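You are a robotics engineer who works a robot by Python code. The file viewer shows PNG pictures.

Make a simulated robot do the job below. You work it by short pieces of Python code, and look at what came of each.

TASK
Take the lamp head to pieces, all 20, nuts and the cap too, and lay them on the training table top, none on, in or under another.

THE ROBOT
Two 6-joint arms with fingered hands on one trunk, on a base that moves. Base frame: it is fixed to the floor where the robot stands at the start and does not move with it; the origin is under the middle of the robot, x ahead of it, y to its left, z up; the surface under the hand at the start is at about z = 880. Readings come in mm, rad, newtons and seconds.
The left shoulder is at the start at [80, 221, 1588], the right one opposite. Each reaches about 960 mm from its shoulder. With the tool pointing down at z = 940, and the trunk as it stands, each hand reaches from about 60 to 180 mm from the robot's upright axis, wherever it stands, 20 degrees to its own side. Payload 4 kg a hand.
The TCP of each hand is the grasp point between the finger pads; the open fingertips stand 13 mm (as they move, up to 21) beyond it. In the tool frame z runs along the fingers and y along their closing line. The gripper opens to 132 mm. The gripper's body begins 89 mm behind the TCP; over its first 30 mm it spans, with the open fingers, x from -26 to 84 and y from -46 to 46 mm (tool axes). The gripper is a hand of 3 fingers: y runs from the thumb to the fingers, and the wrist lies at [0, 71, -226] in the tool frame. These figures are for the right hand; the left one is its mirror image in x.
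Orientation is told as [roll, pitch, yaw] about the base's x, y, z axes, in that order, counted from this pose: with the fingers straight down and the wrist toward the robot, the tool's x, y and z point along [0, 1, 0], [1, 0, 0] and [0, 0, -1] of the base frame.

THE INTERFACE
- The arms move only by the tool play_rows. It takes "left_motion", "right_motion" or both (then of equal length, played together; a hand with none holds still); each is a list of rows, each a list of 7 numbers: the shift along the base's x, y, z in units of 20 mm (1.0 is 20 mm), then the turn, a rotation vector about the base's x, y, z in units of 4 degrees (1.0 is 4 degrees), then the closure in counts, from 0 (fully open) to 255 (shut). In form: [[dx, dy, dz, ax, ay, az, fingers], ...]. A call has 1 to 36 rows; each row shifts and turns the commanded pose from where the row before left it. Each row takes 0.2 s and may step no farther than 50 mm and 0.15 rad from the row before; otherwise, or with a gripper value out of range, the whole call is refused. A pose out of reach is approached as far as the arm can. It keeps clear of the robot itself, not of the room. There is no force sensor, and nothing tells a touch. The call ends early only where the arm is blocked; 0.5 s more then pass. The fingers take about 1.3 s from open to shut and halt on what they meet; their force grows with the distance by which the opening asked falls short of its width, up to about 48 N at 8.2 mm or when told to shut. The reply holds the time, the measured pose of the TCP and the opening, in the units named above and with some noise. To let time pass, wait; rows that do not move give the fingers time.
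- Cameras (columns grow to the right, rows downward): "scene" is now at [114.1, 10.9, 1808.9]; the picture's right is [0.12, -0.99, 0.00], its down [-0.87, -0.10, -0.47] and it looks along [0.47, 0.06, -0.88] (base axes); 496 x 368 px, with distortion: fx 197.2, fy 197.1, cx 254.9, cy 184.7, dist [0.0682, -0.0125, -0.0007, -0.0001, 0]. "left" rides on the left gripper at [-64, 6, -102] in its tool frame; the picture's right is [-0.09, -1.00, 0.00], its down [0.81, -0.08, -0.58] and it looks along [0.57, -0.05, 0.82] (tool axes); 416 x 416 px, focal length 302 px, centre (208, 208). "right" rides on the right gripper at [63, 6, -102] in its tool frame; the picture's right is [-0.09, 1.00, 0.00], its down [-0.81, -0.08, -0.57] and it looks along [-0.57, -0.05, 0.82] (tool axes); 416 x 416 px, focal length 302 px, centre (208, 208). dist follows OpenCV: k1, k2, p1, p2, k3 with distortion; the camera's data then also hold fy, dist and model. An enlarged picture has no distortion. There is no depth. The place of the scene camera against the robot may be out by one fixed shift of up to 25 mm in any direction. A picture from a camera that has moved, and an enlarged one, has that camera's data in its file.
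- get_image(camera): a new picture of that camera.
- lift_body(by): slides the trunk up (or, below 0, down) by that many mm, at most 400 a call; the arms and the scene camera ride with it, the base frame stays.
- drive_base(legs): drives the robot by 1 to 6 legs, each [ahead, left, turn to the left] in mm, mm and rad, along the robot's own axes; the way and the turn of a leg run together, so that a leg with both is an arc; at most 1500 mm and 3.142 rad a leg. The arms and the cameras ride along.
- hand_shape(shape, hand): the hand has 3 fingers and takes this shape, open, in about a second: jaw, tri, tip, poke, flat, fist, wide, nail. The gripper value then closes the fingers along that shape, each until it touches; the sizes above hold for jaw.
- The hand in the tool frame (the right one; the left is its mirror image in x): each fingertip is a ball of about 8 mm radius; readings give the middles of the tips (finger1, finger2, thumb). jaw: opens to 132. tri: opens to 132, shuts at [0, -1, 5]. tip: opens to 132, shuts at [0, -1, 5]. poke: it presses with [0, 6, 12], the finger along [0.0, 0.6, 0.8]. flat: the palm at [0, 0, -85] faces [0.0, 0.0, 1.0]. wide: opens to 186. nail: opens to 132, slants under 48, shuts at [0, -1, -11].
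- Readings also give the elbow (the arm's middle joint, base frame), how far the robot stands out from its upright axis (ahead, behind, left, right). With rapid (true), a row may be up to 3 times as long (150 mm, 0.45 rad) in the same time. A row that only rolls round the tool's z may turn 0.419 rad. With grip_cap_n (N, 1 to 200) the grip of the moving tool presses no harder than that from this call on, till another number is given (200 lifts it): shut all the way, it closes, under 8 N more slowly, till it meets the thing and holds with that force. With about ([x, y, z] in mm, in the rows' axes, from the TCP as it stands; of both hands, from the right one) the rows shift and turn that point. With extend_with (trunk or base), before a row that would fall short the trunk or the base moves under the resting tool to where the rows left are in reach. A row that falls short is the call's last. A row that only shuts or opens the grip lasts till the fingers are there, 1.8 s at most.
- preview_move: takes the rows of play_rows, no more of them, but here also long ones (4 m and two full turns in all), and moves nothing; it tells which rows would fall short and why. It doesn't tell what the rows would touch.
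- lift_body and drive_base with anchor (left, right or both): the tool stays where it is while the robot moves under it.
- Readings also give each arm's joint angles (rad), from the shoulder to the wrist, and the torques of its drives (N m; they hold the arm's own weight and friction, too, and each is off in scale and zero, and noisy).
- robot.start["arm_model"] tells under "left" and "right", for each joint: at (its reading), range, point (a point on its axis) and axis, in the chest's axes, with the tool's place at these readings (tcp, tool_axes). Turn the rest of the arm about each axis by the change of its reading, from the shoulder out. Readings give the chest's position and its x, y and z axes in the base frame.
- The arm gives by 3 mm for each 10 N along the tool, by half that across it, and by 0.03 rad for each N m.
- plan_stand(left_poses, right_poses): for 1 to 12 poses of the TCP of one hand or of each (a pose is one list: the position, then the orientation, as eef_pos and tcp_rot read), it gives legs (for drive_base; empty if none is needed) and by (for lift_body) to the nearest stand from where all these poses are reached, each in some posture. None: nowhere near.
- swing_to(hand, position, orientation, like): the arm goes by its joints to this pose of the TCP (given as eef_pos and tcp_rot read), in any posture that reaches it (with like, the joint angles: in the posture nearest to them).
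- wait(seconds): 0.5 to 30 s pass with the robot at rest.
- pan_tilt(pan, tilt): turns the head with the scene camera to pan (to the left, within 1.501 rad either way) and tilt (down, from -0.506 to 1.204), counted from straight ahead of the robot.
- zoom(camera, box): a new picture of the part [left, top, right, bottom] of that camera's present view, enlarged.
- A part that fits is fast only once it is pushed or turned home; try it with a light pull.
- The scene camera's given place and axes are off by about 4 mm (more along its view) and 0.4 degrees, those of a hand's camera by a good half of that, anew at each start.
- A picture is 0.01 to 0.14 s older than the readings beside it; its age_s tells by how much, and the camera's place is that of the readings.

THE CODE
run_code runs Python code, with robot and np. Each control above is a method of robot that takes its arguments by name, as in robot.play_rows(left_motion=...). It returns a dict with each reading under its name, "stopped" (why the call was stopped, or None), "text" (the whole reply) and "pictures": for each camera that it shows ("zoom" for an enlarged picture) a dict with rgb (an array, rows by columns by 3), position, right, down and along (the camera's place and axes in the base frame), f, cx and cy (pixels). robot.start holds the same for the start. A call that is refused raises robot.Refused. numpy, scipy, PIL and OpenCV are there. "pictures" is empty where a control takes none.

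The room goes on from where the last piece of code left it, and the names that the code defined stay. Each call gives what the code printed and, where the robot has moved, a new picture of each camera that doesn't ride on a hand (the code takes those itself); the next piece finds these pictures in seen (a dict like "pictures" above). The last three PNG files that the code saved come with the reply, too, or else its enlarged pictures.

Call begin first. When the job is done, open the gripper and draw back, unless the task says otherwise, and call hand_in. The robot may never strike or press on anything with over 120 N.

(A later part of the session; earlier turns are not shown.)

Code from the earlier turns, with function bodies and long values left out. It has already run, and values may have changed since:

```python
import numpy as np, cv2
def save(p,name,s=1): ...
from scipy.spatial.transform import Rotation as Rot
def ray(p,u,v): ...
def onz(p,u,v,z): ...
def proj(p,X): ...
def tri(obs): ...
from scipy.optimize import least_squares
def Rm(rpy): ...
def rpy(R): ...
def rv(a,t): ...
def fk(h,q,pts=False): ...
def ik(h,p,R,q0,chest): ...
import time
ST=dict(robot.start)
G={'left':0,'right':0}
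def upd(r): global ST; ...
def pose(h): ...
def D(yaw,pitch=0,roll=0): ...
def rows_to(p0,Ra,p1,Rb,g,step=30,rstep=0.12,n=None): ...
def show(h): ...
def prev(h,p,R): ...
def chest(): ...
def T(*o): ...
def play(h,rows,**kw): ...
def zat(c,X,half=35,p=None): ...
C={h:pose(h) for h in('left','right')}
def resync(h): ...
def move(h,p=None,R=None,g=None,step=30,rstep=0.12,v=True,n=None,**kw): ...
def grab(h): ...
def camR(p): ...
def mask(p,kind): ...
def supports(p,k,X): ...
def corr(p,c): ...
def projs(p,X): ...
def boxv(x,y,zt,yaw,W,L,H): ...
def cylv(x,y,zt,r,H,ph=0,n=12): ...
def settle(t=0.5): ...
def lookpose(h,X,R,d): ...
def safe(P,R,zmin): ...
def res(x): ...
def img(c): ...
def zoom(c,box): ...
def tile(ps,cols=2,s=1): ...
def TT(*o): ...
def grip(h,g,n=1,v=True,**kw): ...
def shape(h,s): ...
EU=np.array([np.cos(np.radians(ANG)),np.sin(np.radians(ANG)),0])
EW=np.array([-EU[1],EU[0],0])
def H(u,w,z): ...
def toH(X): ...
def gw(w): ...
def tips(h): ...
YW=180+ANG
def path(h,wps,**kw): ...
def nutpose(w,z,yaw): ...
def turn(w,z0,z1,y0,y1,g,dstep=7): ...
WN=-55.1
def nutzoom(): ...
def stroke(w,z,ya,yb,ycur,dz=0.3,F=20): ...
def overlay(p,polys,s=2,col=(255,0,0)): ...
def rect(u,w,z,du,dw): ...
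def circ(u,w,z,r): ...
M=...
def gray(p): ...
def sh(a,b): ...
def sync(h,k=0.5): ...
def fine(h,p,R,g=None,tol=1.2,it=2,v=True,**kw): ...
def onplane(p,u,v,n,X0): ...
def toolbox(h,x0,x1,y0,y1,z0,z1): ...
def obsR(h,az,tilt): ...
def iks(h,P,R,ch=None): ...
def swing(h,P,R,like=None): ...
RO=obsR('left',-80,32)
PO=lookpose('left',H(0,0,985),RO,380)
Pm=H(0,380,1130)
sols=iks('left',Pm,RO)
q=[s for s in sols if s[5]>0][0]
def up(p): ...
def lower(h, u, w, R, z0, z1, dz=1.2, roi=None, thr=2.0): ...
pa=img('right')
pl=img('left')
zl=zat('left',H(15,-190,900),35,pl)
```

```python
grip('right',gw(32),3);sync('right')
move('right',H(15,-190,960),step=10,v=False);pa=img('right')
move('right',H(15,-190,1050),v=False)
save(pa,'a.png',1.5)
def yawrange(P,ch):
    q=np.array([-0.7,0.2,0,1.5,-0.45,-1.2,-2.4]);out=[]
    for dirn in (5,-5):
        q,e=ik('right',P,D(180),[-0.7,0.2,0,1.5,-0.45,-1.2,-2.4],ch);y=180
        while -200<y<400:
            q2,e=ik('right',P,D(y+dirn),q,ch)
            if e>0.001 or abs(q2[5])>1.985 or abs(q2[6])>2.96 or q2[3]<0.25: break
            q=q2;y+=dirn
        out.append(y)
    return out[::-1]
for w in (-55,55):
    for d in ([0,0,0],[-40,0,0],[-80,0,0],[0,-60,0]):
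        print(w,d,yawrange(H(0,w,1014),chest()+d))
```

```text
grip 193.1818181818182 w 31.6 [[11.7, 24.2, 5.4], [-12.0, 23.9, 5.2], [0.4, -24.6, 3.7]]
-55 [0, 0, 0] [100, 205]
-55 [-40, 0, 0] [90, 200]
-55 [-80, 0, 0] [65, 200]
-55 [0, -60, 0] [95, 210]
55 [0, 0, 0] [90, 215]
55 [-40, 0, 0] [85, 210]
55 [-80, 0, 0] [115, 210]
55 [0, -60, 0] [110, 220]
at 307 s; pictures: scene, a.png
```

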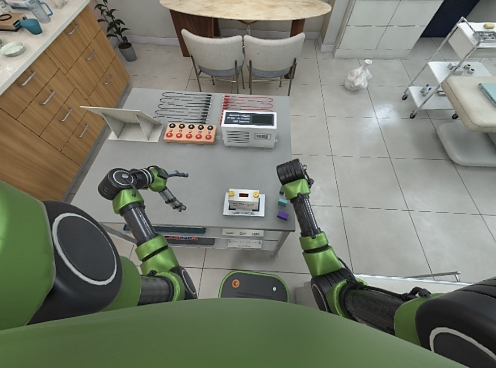

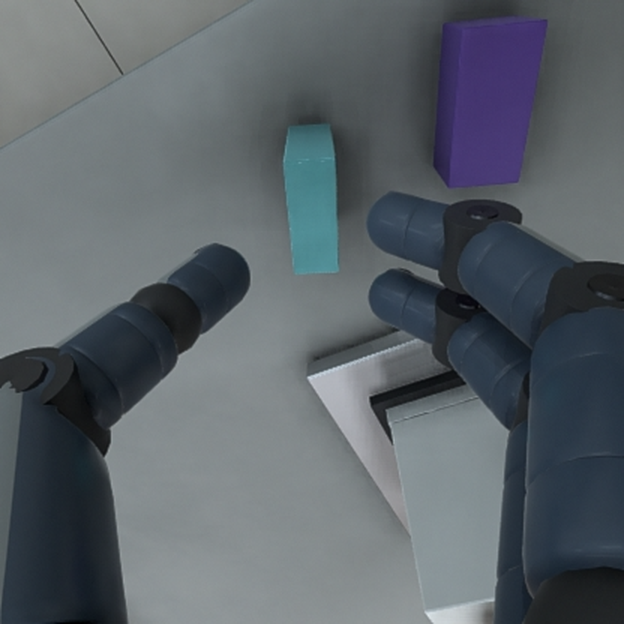

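```python
def stroke(w,z,ya,yb,ycur,dz=0.3,F=12):
    go=gw(34)
    if G['right']>go+1: grip('right',go,1,v=False);sync('right',0.4)
    if ycur!=ya:
        if not path('right',turn(w,z,z,ycur,ya,go,dstep=8.3)): return False
        sync('right',0.3);e0=pose('right')[0]-nutpose(w,z,ya)[0]
    else: e0=np.zeros(3)
    grip('right',255,1,v=False,grip_cap_n=F);w0=ST['right_width']
    ok=path('right',turn(w,z,z+dz,ya,yb,255,dstep=8.3))
    print('stroke e0',e0,'w',w0,ST['right_width'],'e1',pose('right')[0]-nutpose(w,z+dz,yb)[0],np.array(ST['right_fingertips'])[:,2],np.array(ST['right_joint torques'])[[1,3,6]])
    return ok
def side(w,z=1005,half=24): return up(zat('left',H(0,w,z),half,PL))
PL=img('left')
move('right',*nutpose(WN,1050,150),g=gw(34),v=False)
move('right',*nutpose(WN,1022,108),v=False)
zn=1011.0
fine('right',*nutpose(WN,zn,104),step=6);yc=104
t=time.time();zs=[];ss=[]
for i in range(4):
    if not stroke(WN,zn,104,203,yc,dz=1.0):break
    yc=203;zn+=0.27
    zs.append(nutzoom());ss.append(side(WN))
save(tile(zs+ss,4),'a.png');print(time.time()-t)
```

```text
right fine H [  -0.21  -55.41 1010.2 ] err [-0.5   0.94 -0.8 ] [ 0.35 -0.21 -0.12] q [-0.72  0.34  0.    1.31 -0.65 -1.93 -1.24]
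stroke e0 [0. 0. 0.] w 17.8 17.1 e1 [-0.29 -0.53 -1.3 ] [5.3 5.3 2.6] [11.1   9.09  0.99]
stroke e0 [-0.9   0.74  0.63] w 17.2 17.4 e1 [ 0.31  0.07 -0.77] [5.4 4.7 3.1] [10.33  7.42  0.99]
stroke e0 [ 0.3  -0.96  1.56] w 20.9 18.0 e1 [-0.09 -0.63 -0.54] [5.1 4.7 3.8] [8.96 7.7  1.03]
stroke e0 [-1.4   0.34  0.89] w 18.9 17.3 e1 [ 0.61 -1.93 -0.51] [5.6 5.2 2.7] [9.46 7.87 1.05]
78.19142389297485
at 346 s; pictures: scene, a.png
```

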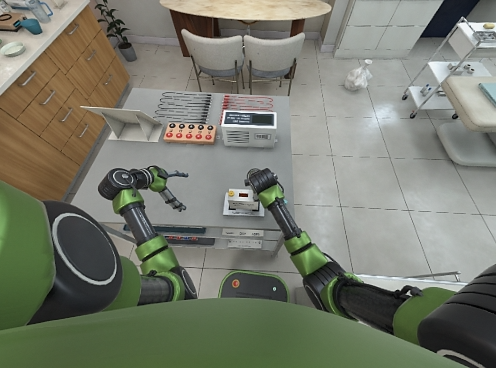

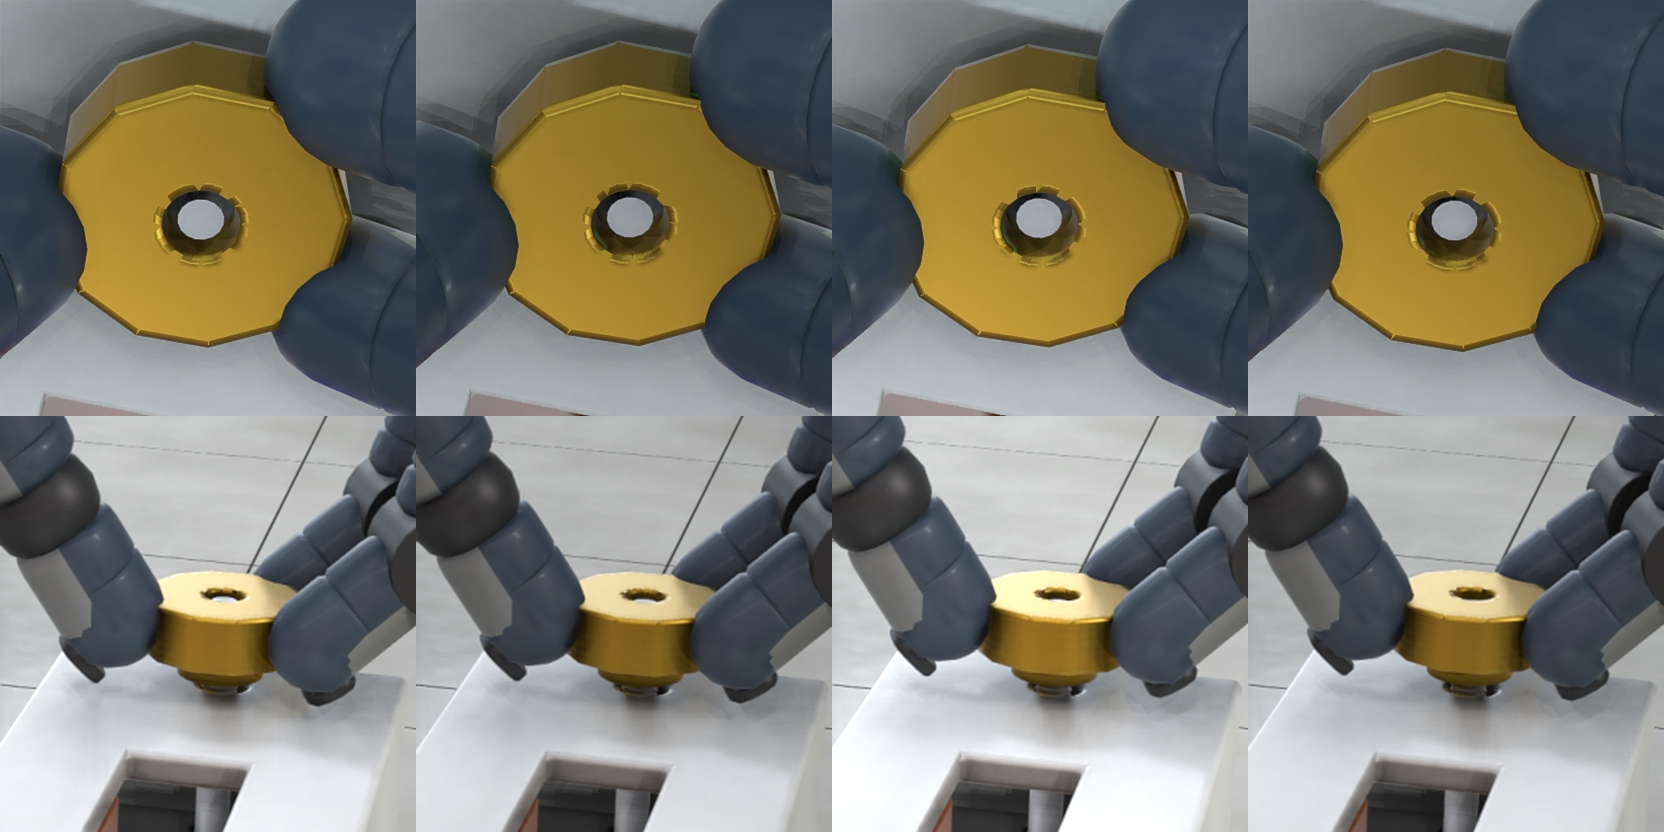

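```python
def nutlevel(w,z=1005):
    s=side(w,z);m=mask(s,'nut');n,lab,st,cen=cv2.connectedComponentsWithStats(m)
    c=proj(s,H(0,w,z));i=min([i for i in range(1,n) if st[i,4]>1500],key=lambda i:np.linalg.norm(cen[i]-c))
    x,y,ww,hh,_=st[i]
    X=onplane(s,x+ww/2,y+hh,EW,H(0,w+6,0))
    return X[2],s
def strokes(w,n,ya,yb,dz=1.0,F=12,rise=0.22):
    global zn,yc
    zs=[];ss=[];prev=None
    for i in range(n):
        if not stroke(w,zn,ya,yb,yc,dz=dz,F=F):break
        yc=yb;zn+=rise
        lv,s=nutlevel(w);print('   level',round(lv,2),'zn',round(zn,1))
        ss.append(s)
        if prev is not None and abs(lv-prev)>0.9: print('jump');break
        prev=lv
    save(tile(ss[-6:]+[nutzoom(),img('right')],4),'a.png')
t=time.time()
strokes(WN,8,104,203,dz=1.8);print(time.time()-t)
```

```text
stroke e0 [ 1.4   0.84 -0.08] w 17.2 16.7 e1 [-0.69  0.27 -0.88] [5.2 5.1 4.1] [9.54 7.94 0.9 ]
   level 997.64 zn 1012.3
stroke e0 [-0.6   0.44 -0.3 ] w 18.7 17.8 e1 [ 0.51 -0.93 -2.1 ] [4.4 4.8 3.1] [11.02  9.09  0.94]
   level 997.68 zn 1012.5
stroke e0 [ 0.6  -0.36 -1.02] w 16.3 16.6 e1 [-1.89  0.87 -2.02] [5.  4.9 4.6] [9.03 7.59 0.81]
   level 998.42 zn 1012.7
stroke e0 [ 0.8  -1.26 -0.54] w 18.1 18.1 e1 [ 0.01 -1.83 -1.94] [5.  4.7 4.5] [9.54 7.83 0.68]
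   level 997.81 zn 1013.0
stroke e0 [0.3  0.24 0.64] w 18.9 19.0 e1 [-0.29  1.07  0.74] [4.8 4.7 3.2] [10.15  6.92  1.03]
   level 999.2 zn 1013.2
jump
85.67675185203552
at 389 s; pictures: scene, a.png
```

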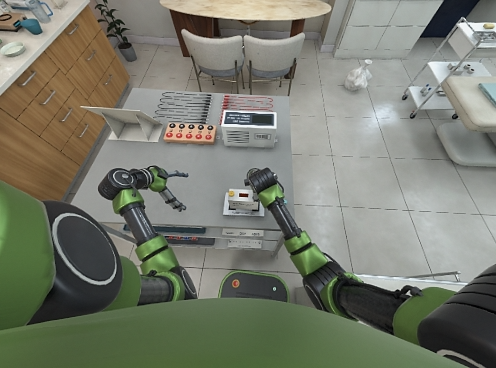

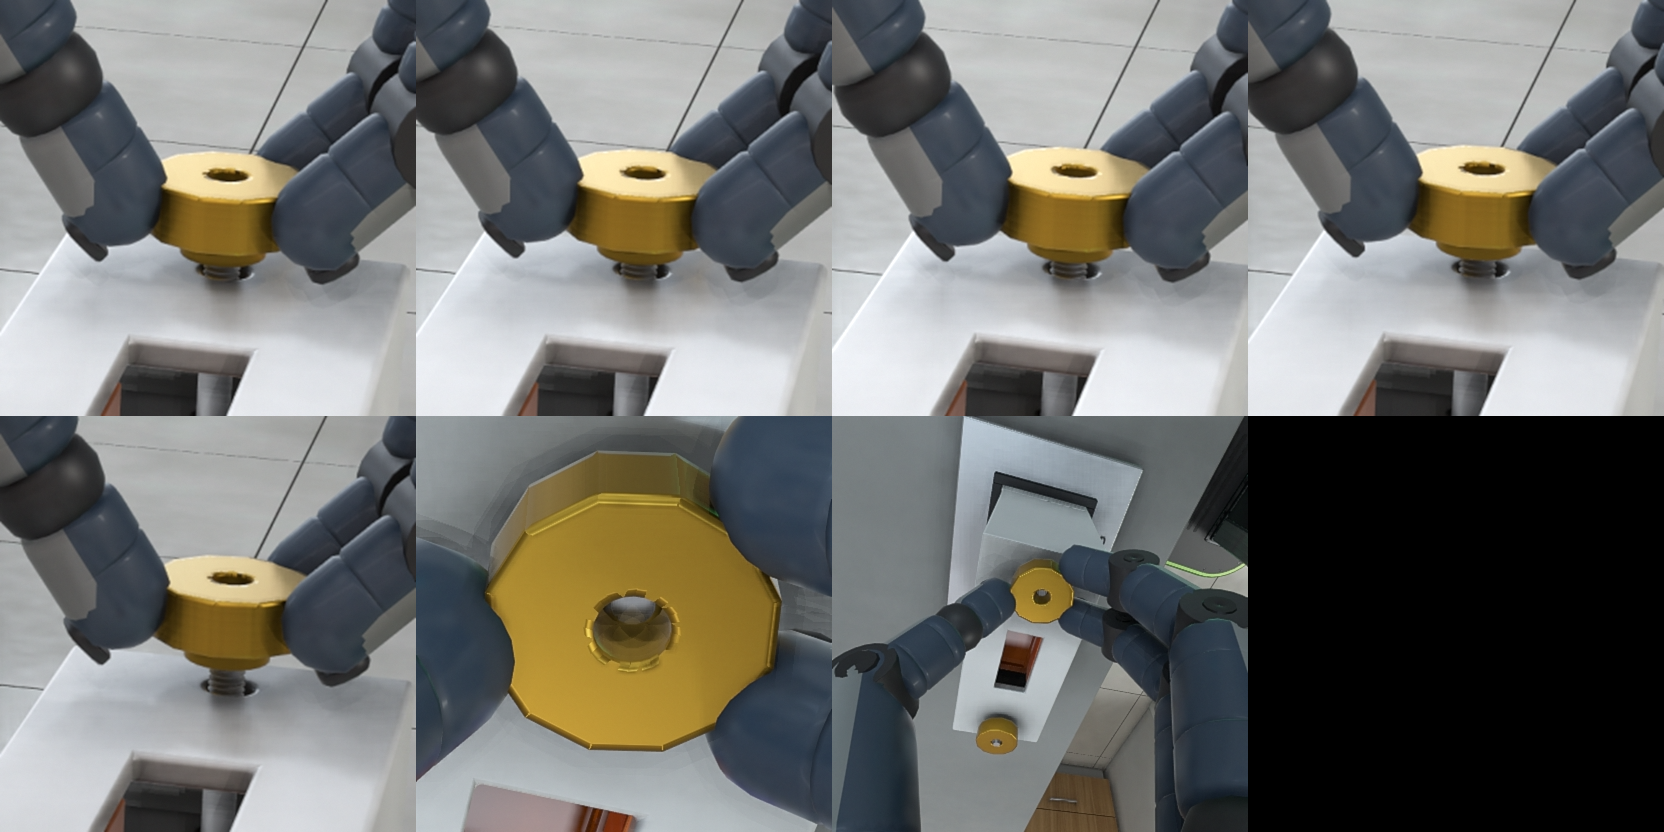

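```python
ss=[]
for z in (1018,1023,1032):
    move('right',*nutpose(WN,z,200),step=2.5,v=False);print(z,toH(pose('right')[0]),np.array(ST['right_joint torques'])[[1,3]],np.array(ST['right_fingertips'])[:,2],ST['right_width']);ss.append(side(WN,1010))
    if ST['right_joint torques'][1]>12.5: break
save(tile(ss+[nutzoom()],4),'a.png')
```

```text
1018 [   0.18  -54.03 1018.1 ] [9.29 6.76] [4.8 4.7 3.9] 17.6
1023 [   0.54  -54.66 1022.2 ] [9.33 7.3 ] [4.8 4.7 3.9] 17.6
1032 [   1.25  -54.51 1032.  ] [9.01 7.55] [4.8 4.7 3.9] 17.6
at 392 s; pictures: scene, a.png
```

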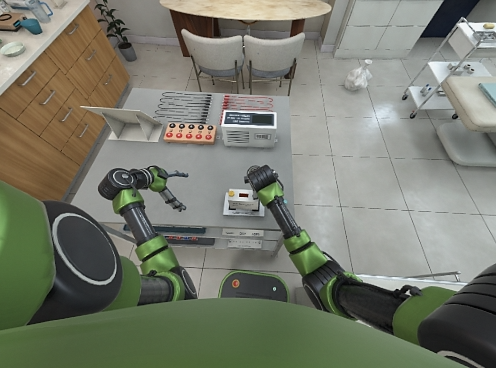

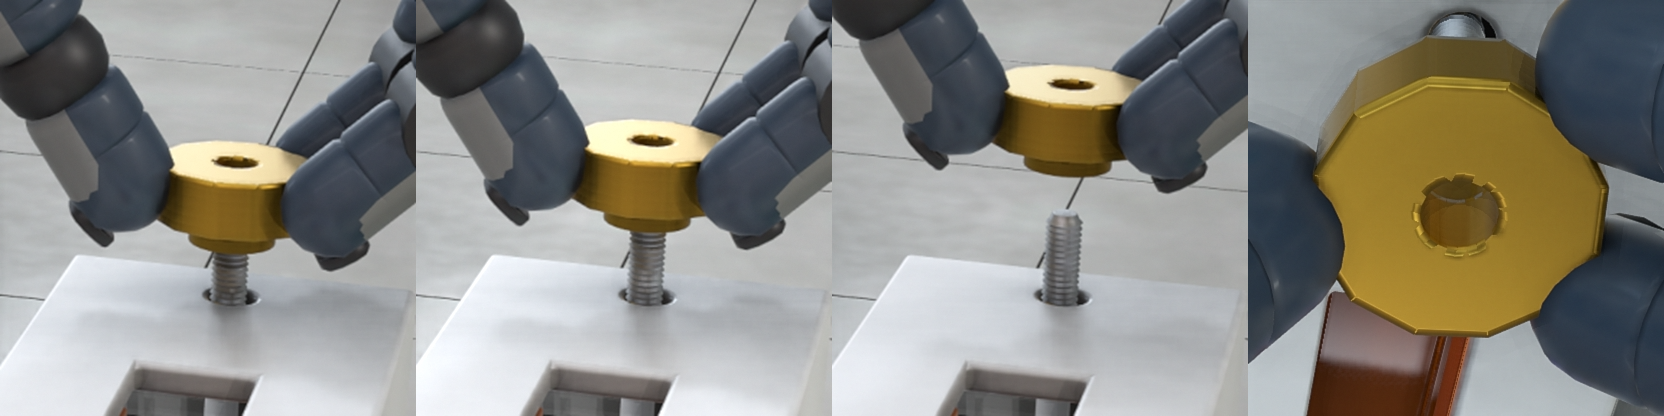

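```python
def lower(h,u,w,R,z0,z1,dz=1.2,roi=None,thr=4.0):
    fine(h,H(u,w,z0),R,v=False,step=15)
    t0=ST[h+'_joint torques'][1];g0=gray(img(h)) if roi else None
    out=[]
    for z in np.arange(z0-dz,z1-0.01,-dz):
        move(h,H(u,w,z),v=False);e=pose(h)[0][2]-z;dt=ST[h+'_joint torques'][1]-t0;d=0
        if roi:
            g1=gray(img(h));a=g0[roi[1]:roi[3],roi[0]:roi[2]];b=g1[roi[1]:roi[3],roi[0]:roi[2]];d=float(np.abs((a-a.mean())-(b-b.mean())).mean())
        out.append('z%.1f e%.1f dt%.1f d%.1f'%(z,e,dt,d))
        if e>2.5 or dt<-1.8: break
    print(out)
move('right',H(0,-55,1050),step=10,v=False)
move('right',H(85,-205,1050),D(YW-20),v=False)
move('right',H(85,-205,930),v=False)
lower('right',85,-205,D(YW-20),899,892.5,roi=(185,160,230,205))
pa=img('right')
grip('right',gw(34),2);sync('right');pb=img('right')
move('right',H(85,-205,950),step=10,v=False);pc=img('right')
save(tile([pa,pb,pc],3),'a.png',1.2)
```

```text
['z897.8 e1.4 dt0.2 d1.8', 'z896.6 e2.0 dt0.7 d1.5', 'z895.4 e1.2 dt0.3 d2.1', 'z894.2 e0.8 dt-0.2 d2.0', 'z893.0 e1.7 dt0.3 d2.2']
grip 189.3181818181818 w 32.1 [[11.5, 21.7, 4.1], [-12.3, 21.7, 5.3], [0.0, -22.7, 3.0]]
at 406 s; pictures: scene, a.png
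```

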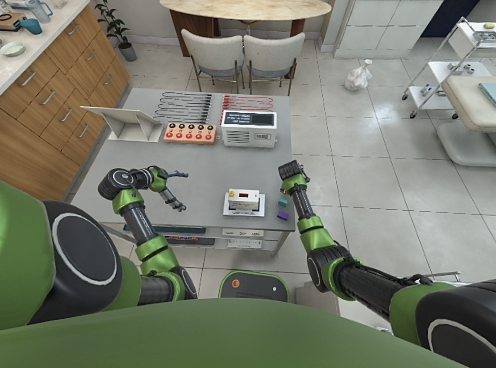

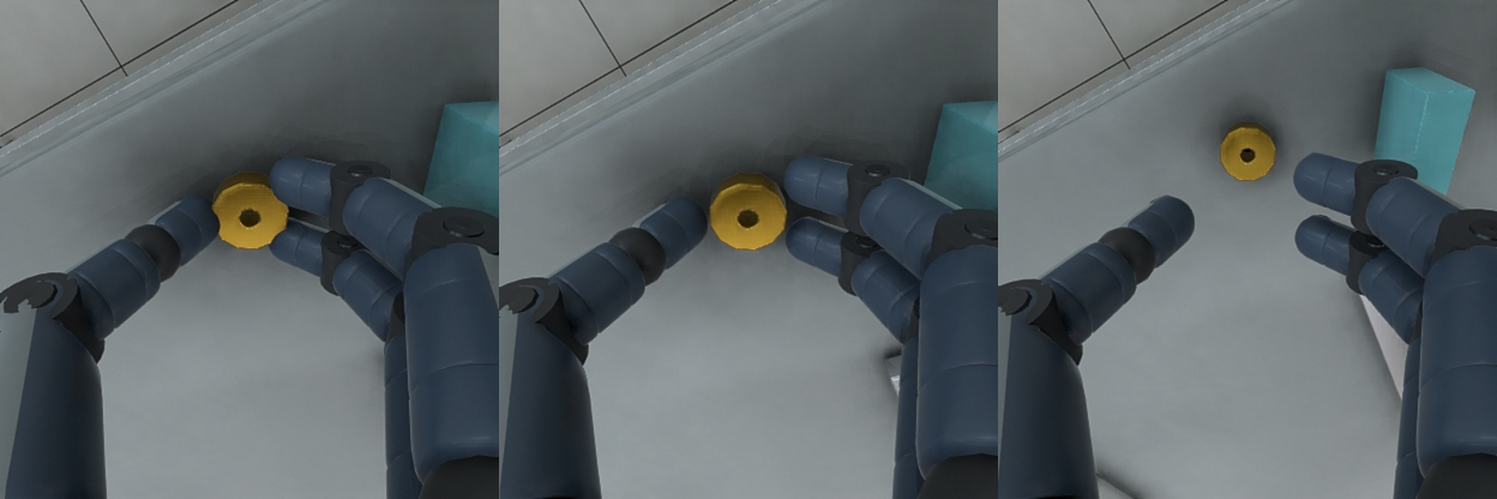

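```python
WN=55.1
move('right',H(85,-205,1050),v=False)
move('right',*nutpose(WN,1050,150),g=gw(34),v=False)
move('right',*nutpose(WN,1024,100),v=False)
zn=1009.3
fine('right',*nutpose(WN,1020,96),step=6)
fine('right',*nutpose(WN,zn,96),step=6);yc=96
PL=img('left');pa=img('right')
strokes(WN,3,96,211,dz=0.6,F=18,rise=0.25)
save(pa,'b.png')
```

```text
right fine H [  -0.51   53.65 1019.2 ] err [-0.55 -0.18 -0.8 ] [-0.32 -0.26 -0.03] q [-0.86  0.61  0.    0.9  -0.54 -1.98 -0.91]
right fine H [  -0.75   53.07 1009.1 ] err [-0.75 -0.78 -0.2 ] [ 0.25 -0.2  -0.03] q [-0.86  0.61  0.    0.87 -0.53 -1.95 -0.89]
stroke e0 [0. 0. 0.] w 19.4 18.2 e1 [-1.72  0.45 -1.5 ] [4.7 4.5 3. ] [11.94  6.06  0.99]
   level 993.16 zn 1009.5
stroke e0 [ 0.15 -0.98  0.25] w 17.0 16.2 e1 [-1.12  1.05 -0.05] [5.6 4.5 4. ] [10.83  7.11  0.89]
   level 993.35 zn 1009.8
stroke e0 [0.65 0.72 0.6 ] w 13.8 0.0 e1 [0.18 2.05 0.9 ] [2.3 4.6 0.2] [6.64 4.05 0.38]
Traceback (most recent call last):
  File "code36", line 10, in <module>
    strokes(WN,3,96,211,dz=0.6,F=18,rise=0.25)
    ~~~~~~~^^^^^^^^^^^^^^^^^^^^^^^^^^^^^^^^^^^
  File "code33", line 14, in strokes
    lv,s=nutlevel(w);print('   level',round(lv,2),'zn',round(zn,1))
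         ~~~~~~~~^^^
  File "code33", line 4, in nutlevel
    c=proj(s,H(0,w,z));i=min([i for i in range(1,n) if st[i,4]>1500],key=lambda i:np.linalg.norm(cen[i]-c))
                         ~~~^^^^^^^^^^^^^^^^^^^^^^^^^^^^^^^^^^^^^^^^^^^^^^^^^^^^^^^^^^^^^^^^^^^^^^^^^^^^^^^
ValueError: min() iterable argument is empty
at 441 s; pictures: scene, 563_zoom.png, 568_zoom.png, 573_zoom.png
```

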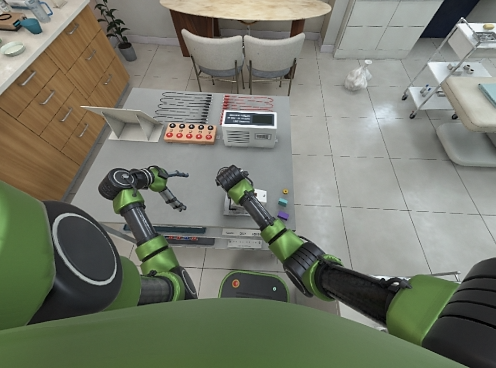

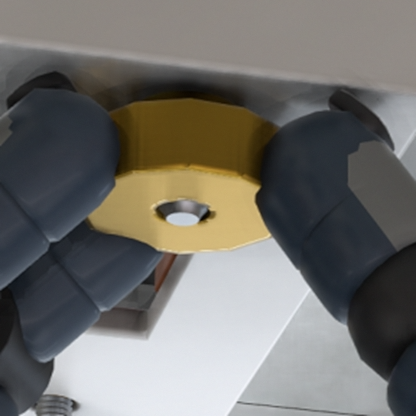

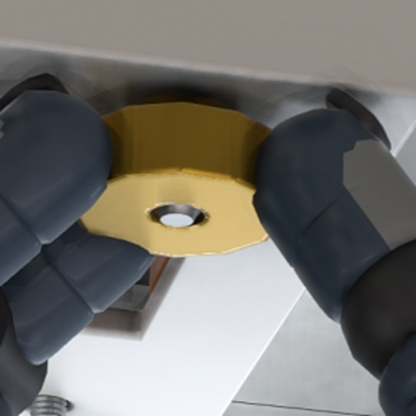

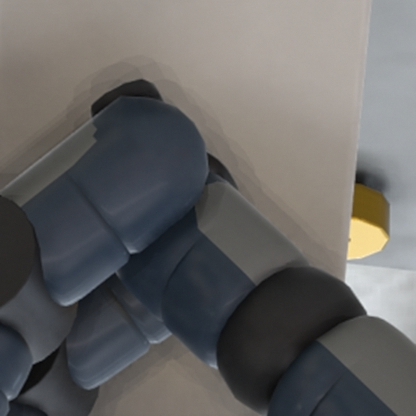

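```python
pl=img('left');pr=img('right');sc=zat('scene',H(0,0,950),35,img('scene'))
save(tile([up(pl),pr]),'a.png',2);save(sc,'b.png',2)
save(up(zat('left',H(0,0,970),90,pl)),'c.png',2)
show('right');print(ST['right_fingertips'],ST['right_joint torques'])
```

```text
right [ 563.6  158.5 1011.3] [   0.11   -0.23 -149.14] w 0.0 q [-0.8   0.26  0.    1.43 -0.2  -1.02 -2.83] chest z 1588.3
[[12.6, 8.1, 2.3], [-12.1, 3.6, 4.6], [0.8, 1.9, 0.2]] [5.12, 6.64, 2.95, 4.05, -1.19, -0.95, 0.38]
at 441 s; pictures: a.png, b.png, c.png
```

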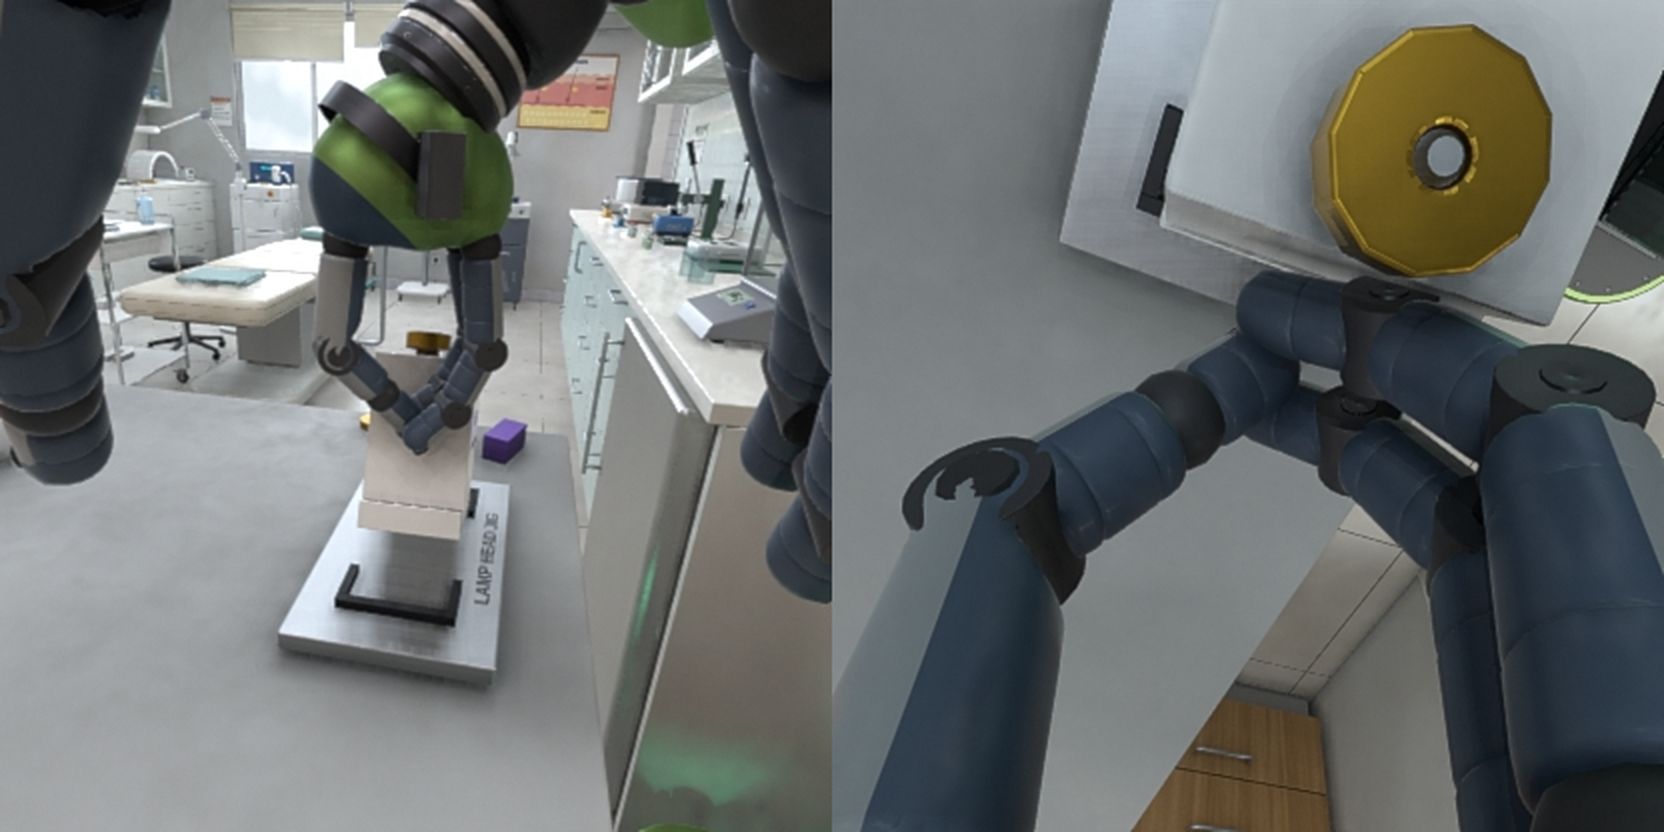

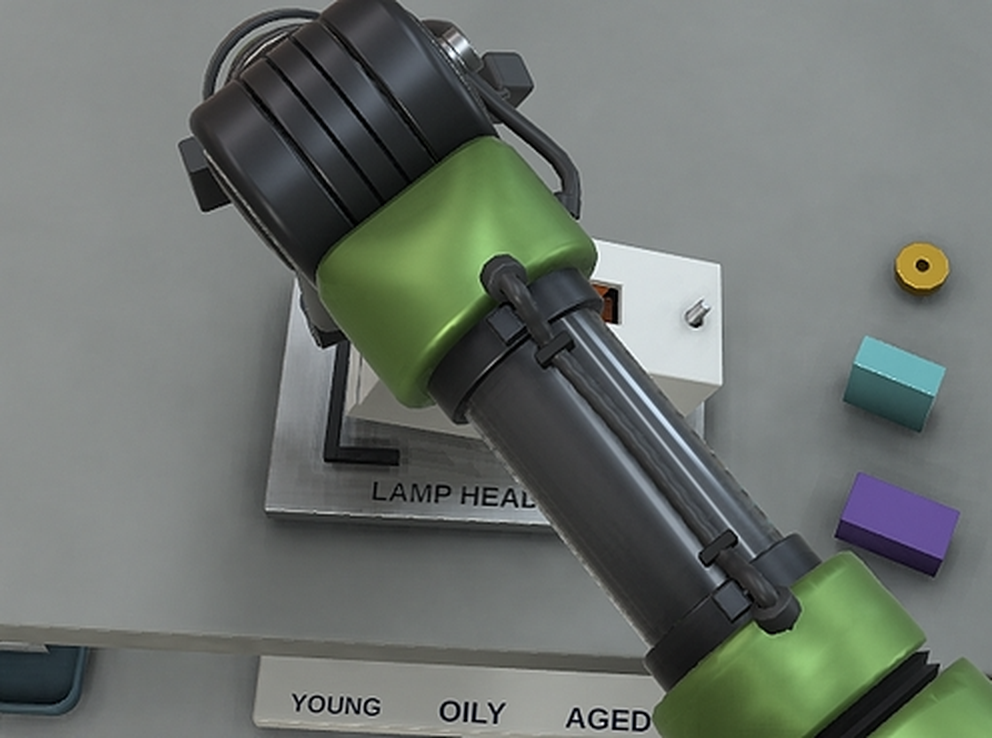

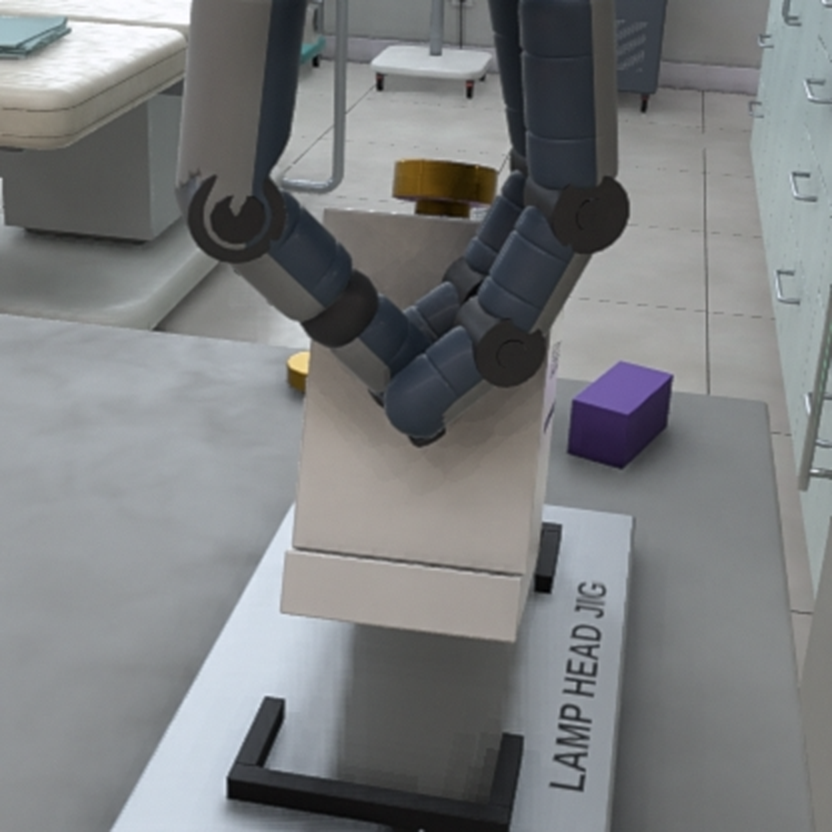

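```python
def grid(p,s=2,step=100):
    im=cv2.resize(p['rgb'],None,fx=s,fy=s,interpolation=cv2.INTER_CUBIC);return im
LC=up(zat('left',H(0,0,970),90,pl));SC=sc
L0=up(pl)
# left camera correction from jig top corners (2x picture coordinates)
jp=[(H(59,99,893.5),(278,633)),(H(-59,99,893.5),(496,669)),(H(-59,-99,893.5),(510,484))]
def rl(c): 
    q=corr(L0,np.r_[0,0,0,c]);return np.r_[np.concatenate([proj(q,X)-np.array(uv)/2 for X,uv in jp]),c*0.5]
cl=least_squares(rl,np.zeros(3));print(cl.x,cl.fun)
LCc=corr(LC,np.r_[0,0,0,cl.x])
def headX(x,loc):
    R=Rot.from_rotvec(np.radians(x[3:6])).as_matrix();v=R@(np.array(loc,float)-[0,-68,0])+[0,-68,893.5]+x[:3];return H(*v)
pts=[(LCc,(28.8,68,0),(282,612)),(LCc,(-28.8,68,0),(515,640)),(LCc,(28.8,68,101),(325,210)),
     (pr,(28.8,68,101),(1166-832,188)),(pr,(-28.8,68,101),(1553-832,313)),(pr,(28.8,68,0),(1161-832,228)),(pr,(0,55,115.8),(1446-832,156))]
def rh(x): return np.concatenate([(proj(p,headX(x,l))-np.array(uv)/2)*np.linalg.norm(headX(x,l)-p['position'])/p['f'] for p,l,uv in pts])
hs=least_squares(rh,np.r_[0,0,0,20,0,0.]);print(hs.x,hs.fun)
x=hs.x;MM=[[headX(x,(i*28.8,j*68,z)) for i,j in((-1,-1),(1,-1),(1,1),(-1,1))] for z in(0,101)]
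save(tile([overlay(LCc,MM+[rect(0,0,893.5,118,198)]),overlay(pr,MM)]),'a.png')
print([toH(t) for t in tips('right')])
```

```text
[ 0.16 -0.3   1.15] [ 0.9   0.16 -0.96 -0.55  0.06  0.57  0.08 -0.15  0.58]
[ 5.68  2.02 -0.16 21.22 -0.95  4.31] [ 0.03  1.05  0.43  0.7  -1.27 -1.36  0.12  1.24 -0.53  0.47 -0.07 -0.56
  1.28 -1.38]
[array([  -0.03,   42.82, 1009.06]), array([  -7.25,   66.86, 1006.69]), array([   0.14,   56.15, 1011.11])]
at 441 s; pictures: a.png
```

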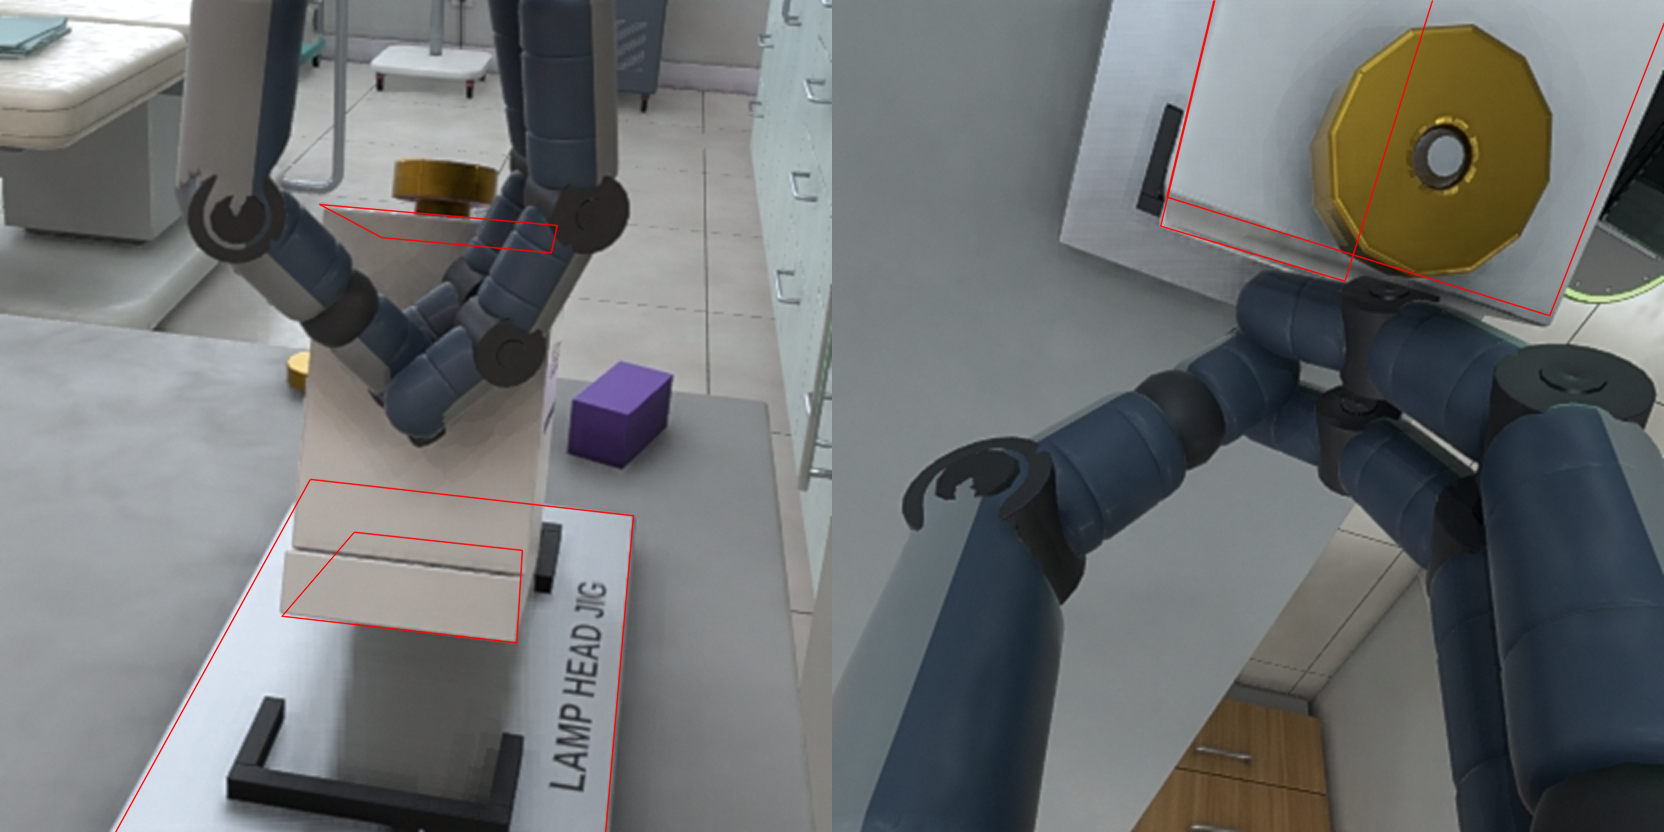

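```python
PIV=H(0,-68,893.5)
def arc(deg,du=0,n=None):
    n=n or int(np.ceil(abs(deg)/0.7));P,R=C['right'];wps=[]
    for i in range(1,n+1):
        Q=Rot.from_rotvec(EU*np.radians(deg*i/n)).as_matrix()
        wps.append((PIV+Q@(P-PIV)+EU*du*i/n,Q@R,255,1))
    return path('right',wps)
def look():
    settle();a=corr(up(zat('left',H(0,30,945),95,PL)),np.r_[0,0,0,cl.x]);b=img('right')
    print(toH(pose('right')[0]),[toH(t) for t in tips('right')][0],ST['right_joint torques']);return a,b
arc(-7,du=2);a,b=look()
save(tile([overlay(a,[rect(0,0,893.5,118,198)]),grid(b)]),'a.png')
```

```text
[  2.53  72.09 995.3 ] [  1.29  57.71 994.25] [3.98, 10.0, 2.52, 5.35, -1.11, -0.86, 0.48]
at 444 s; pictures: scene, a.png
```

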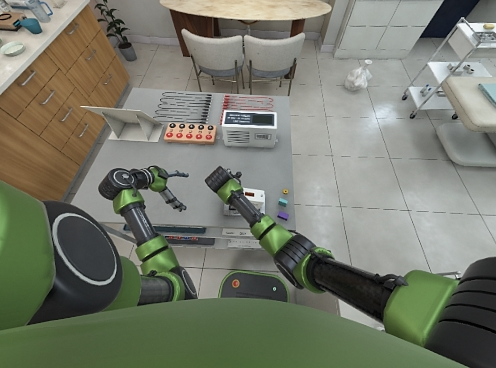

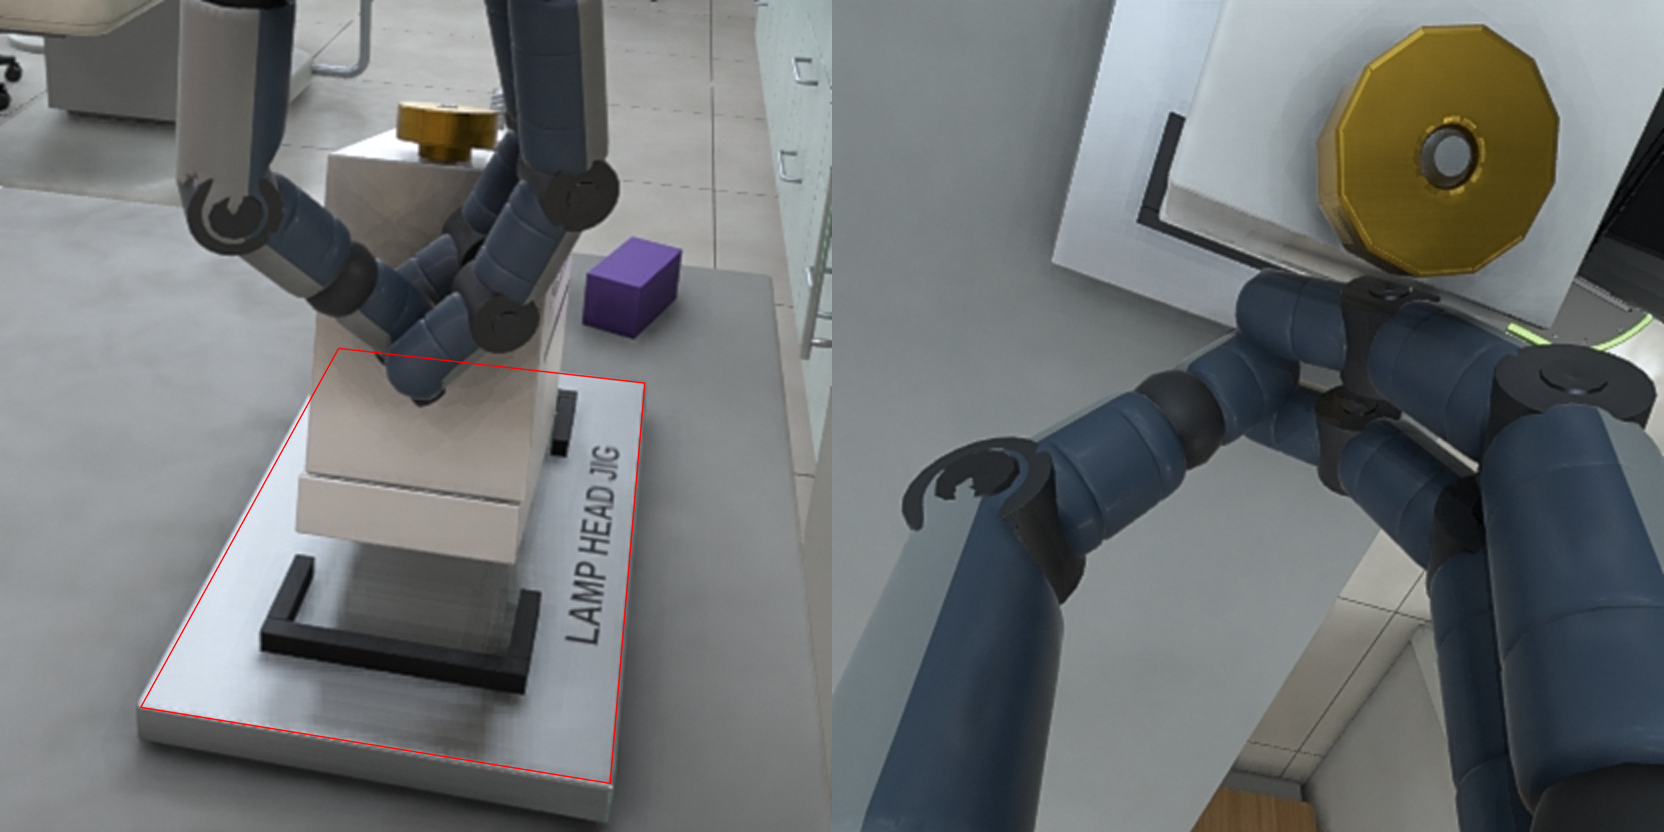

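```python
for uv in [(297,530),(517,562)]: print(toH(onplane(a,uv[0]/2,uv[1]/2,EW,H(0,64.5,0))))
for uv in [(261,632),(527,673),(296,555),(313,557),(522,590),(541,592)]: print('br',toH(onz(a,uv[0]/2,uv[1]/2,899)))
arc(-8,du=1.5);a,b=look()
c=corr(up(zat('left',H(0,68,905),42,PL)),np.r_[0,0,0,cl.x])
save(tile([grid(c),grid(b)]),'a.png')
```

```text
[ 27.69  64.5  928.04]
[-30.44  64.5  927.44]
br [ 36.02  71.54 899.  ]
br [-35.45  71.95 899.  ]
br [ 36.31  37.34 899.  ]
br [ 31.26  37.17 899.  ]
br [-29.95  38.85 899.  ]
br [-35.28  38.56 899.  ]
[  4.07  84.52 973.7 ] [  2.7   70.45 976.04] [4.7, 12.03, 2.4, 5.67, -1.28, -0.75, 0.42]
at 447 s; pictures: scene, a.png
```

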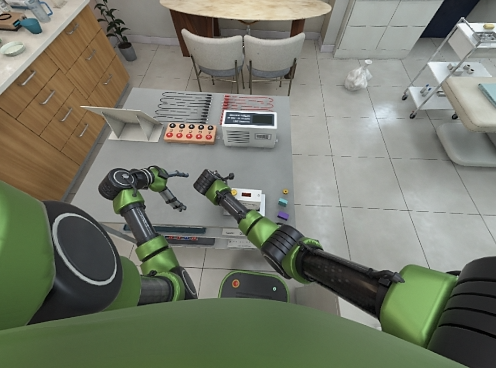

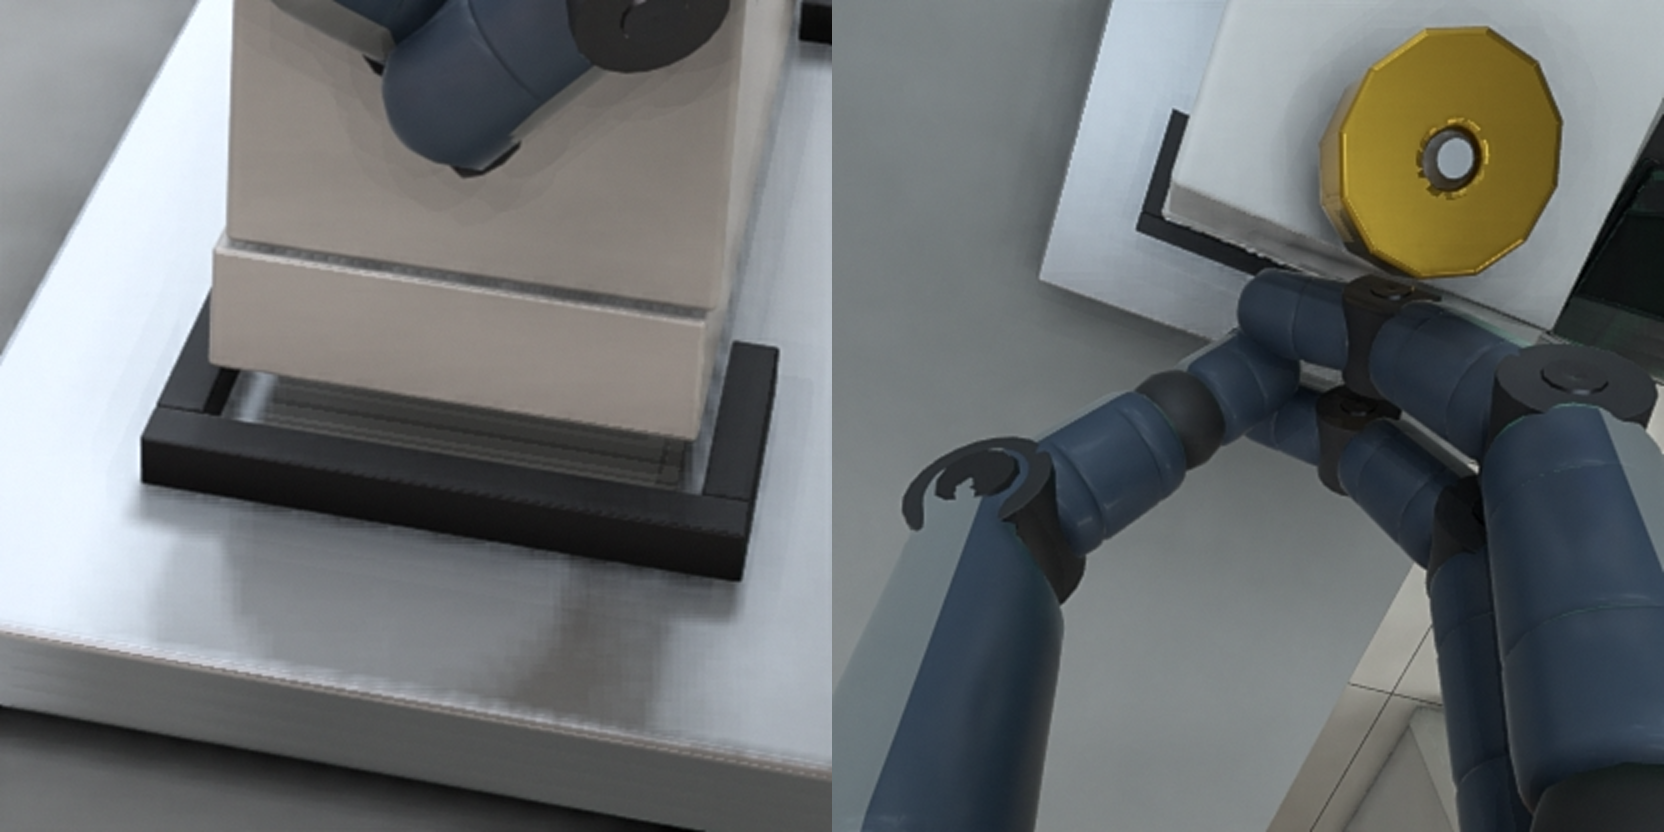

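```python
cs=[]
for d in (-3.5,-2.5):
    arc(d,du=0);a,b=look();cs.append(corr(up(zat('left',H(0,68,905),42,PL)),np.r_[0,0,0,cl.x]))
save(tile([grid(c) for c in cs]),'a.png')
```

```text
[  3.88  89.14 965.  ] [  2.53  75.24 968.21] [4.03, 13.71, 2.58, 5.37, -1.29, -0.86, 0.46]
[  2.45  90.24 960.1 ] [  1.12  76.49 963.91] [2.98, 13.32, 2.32, 5.28, -0.66, -0.65, 0.62]
at 451 s; pictures: scene, a.png
```

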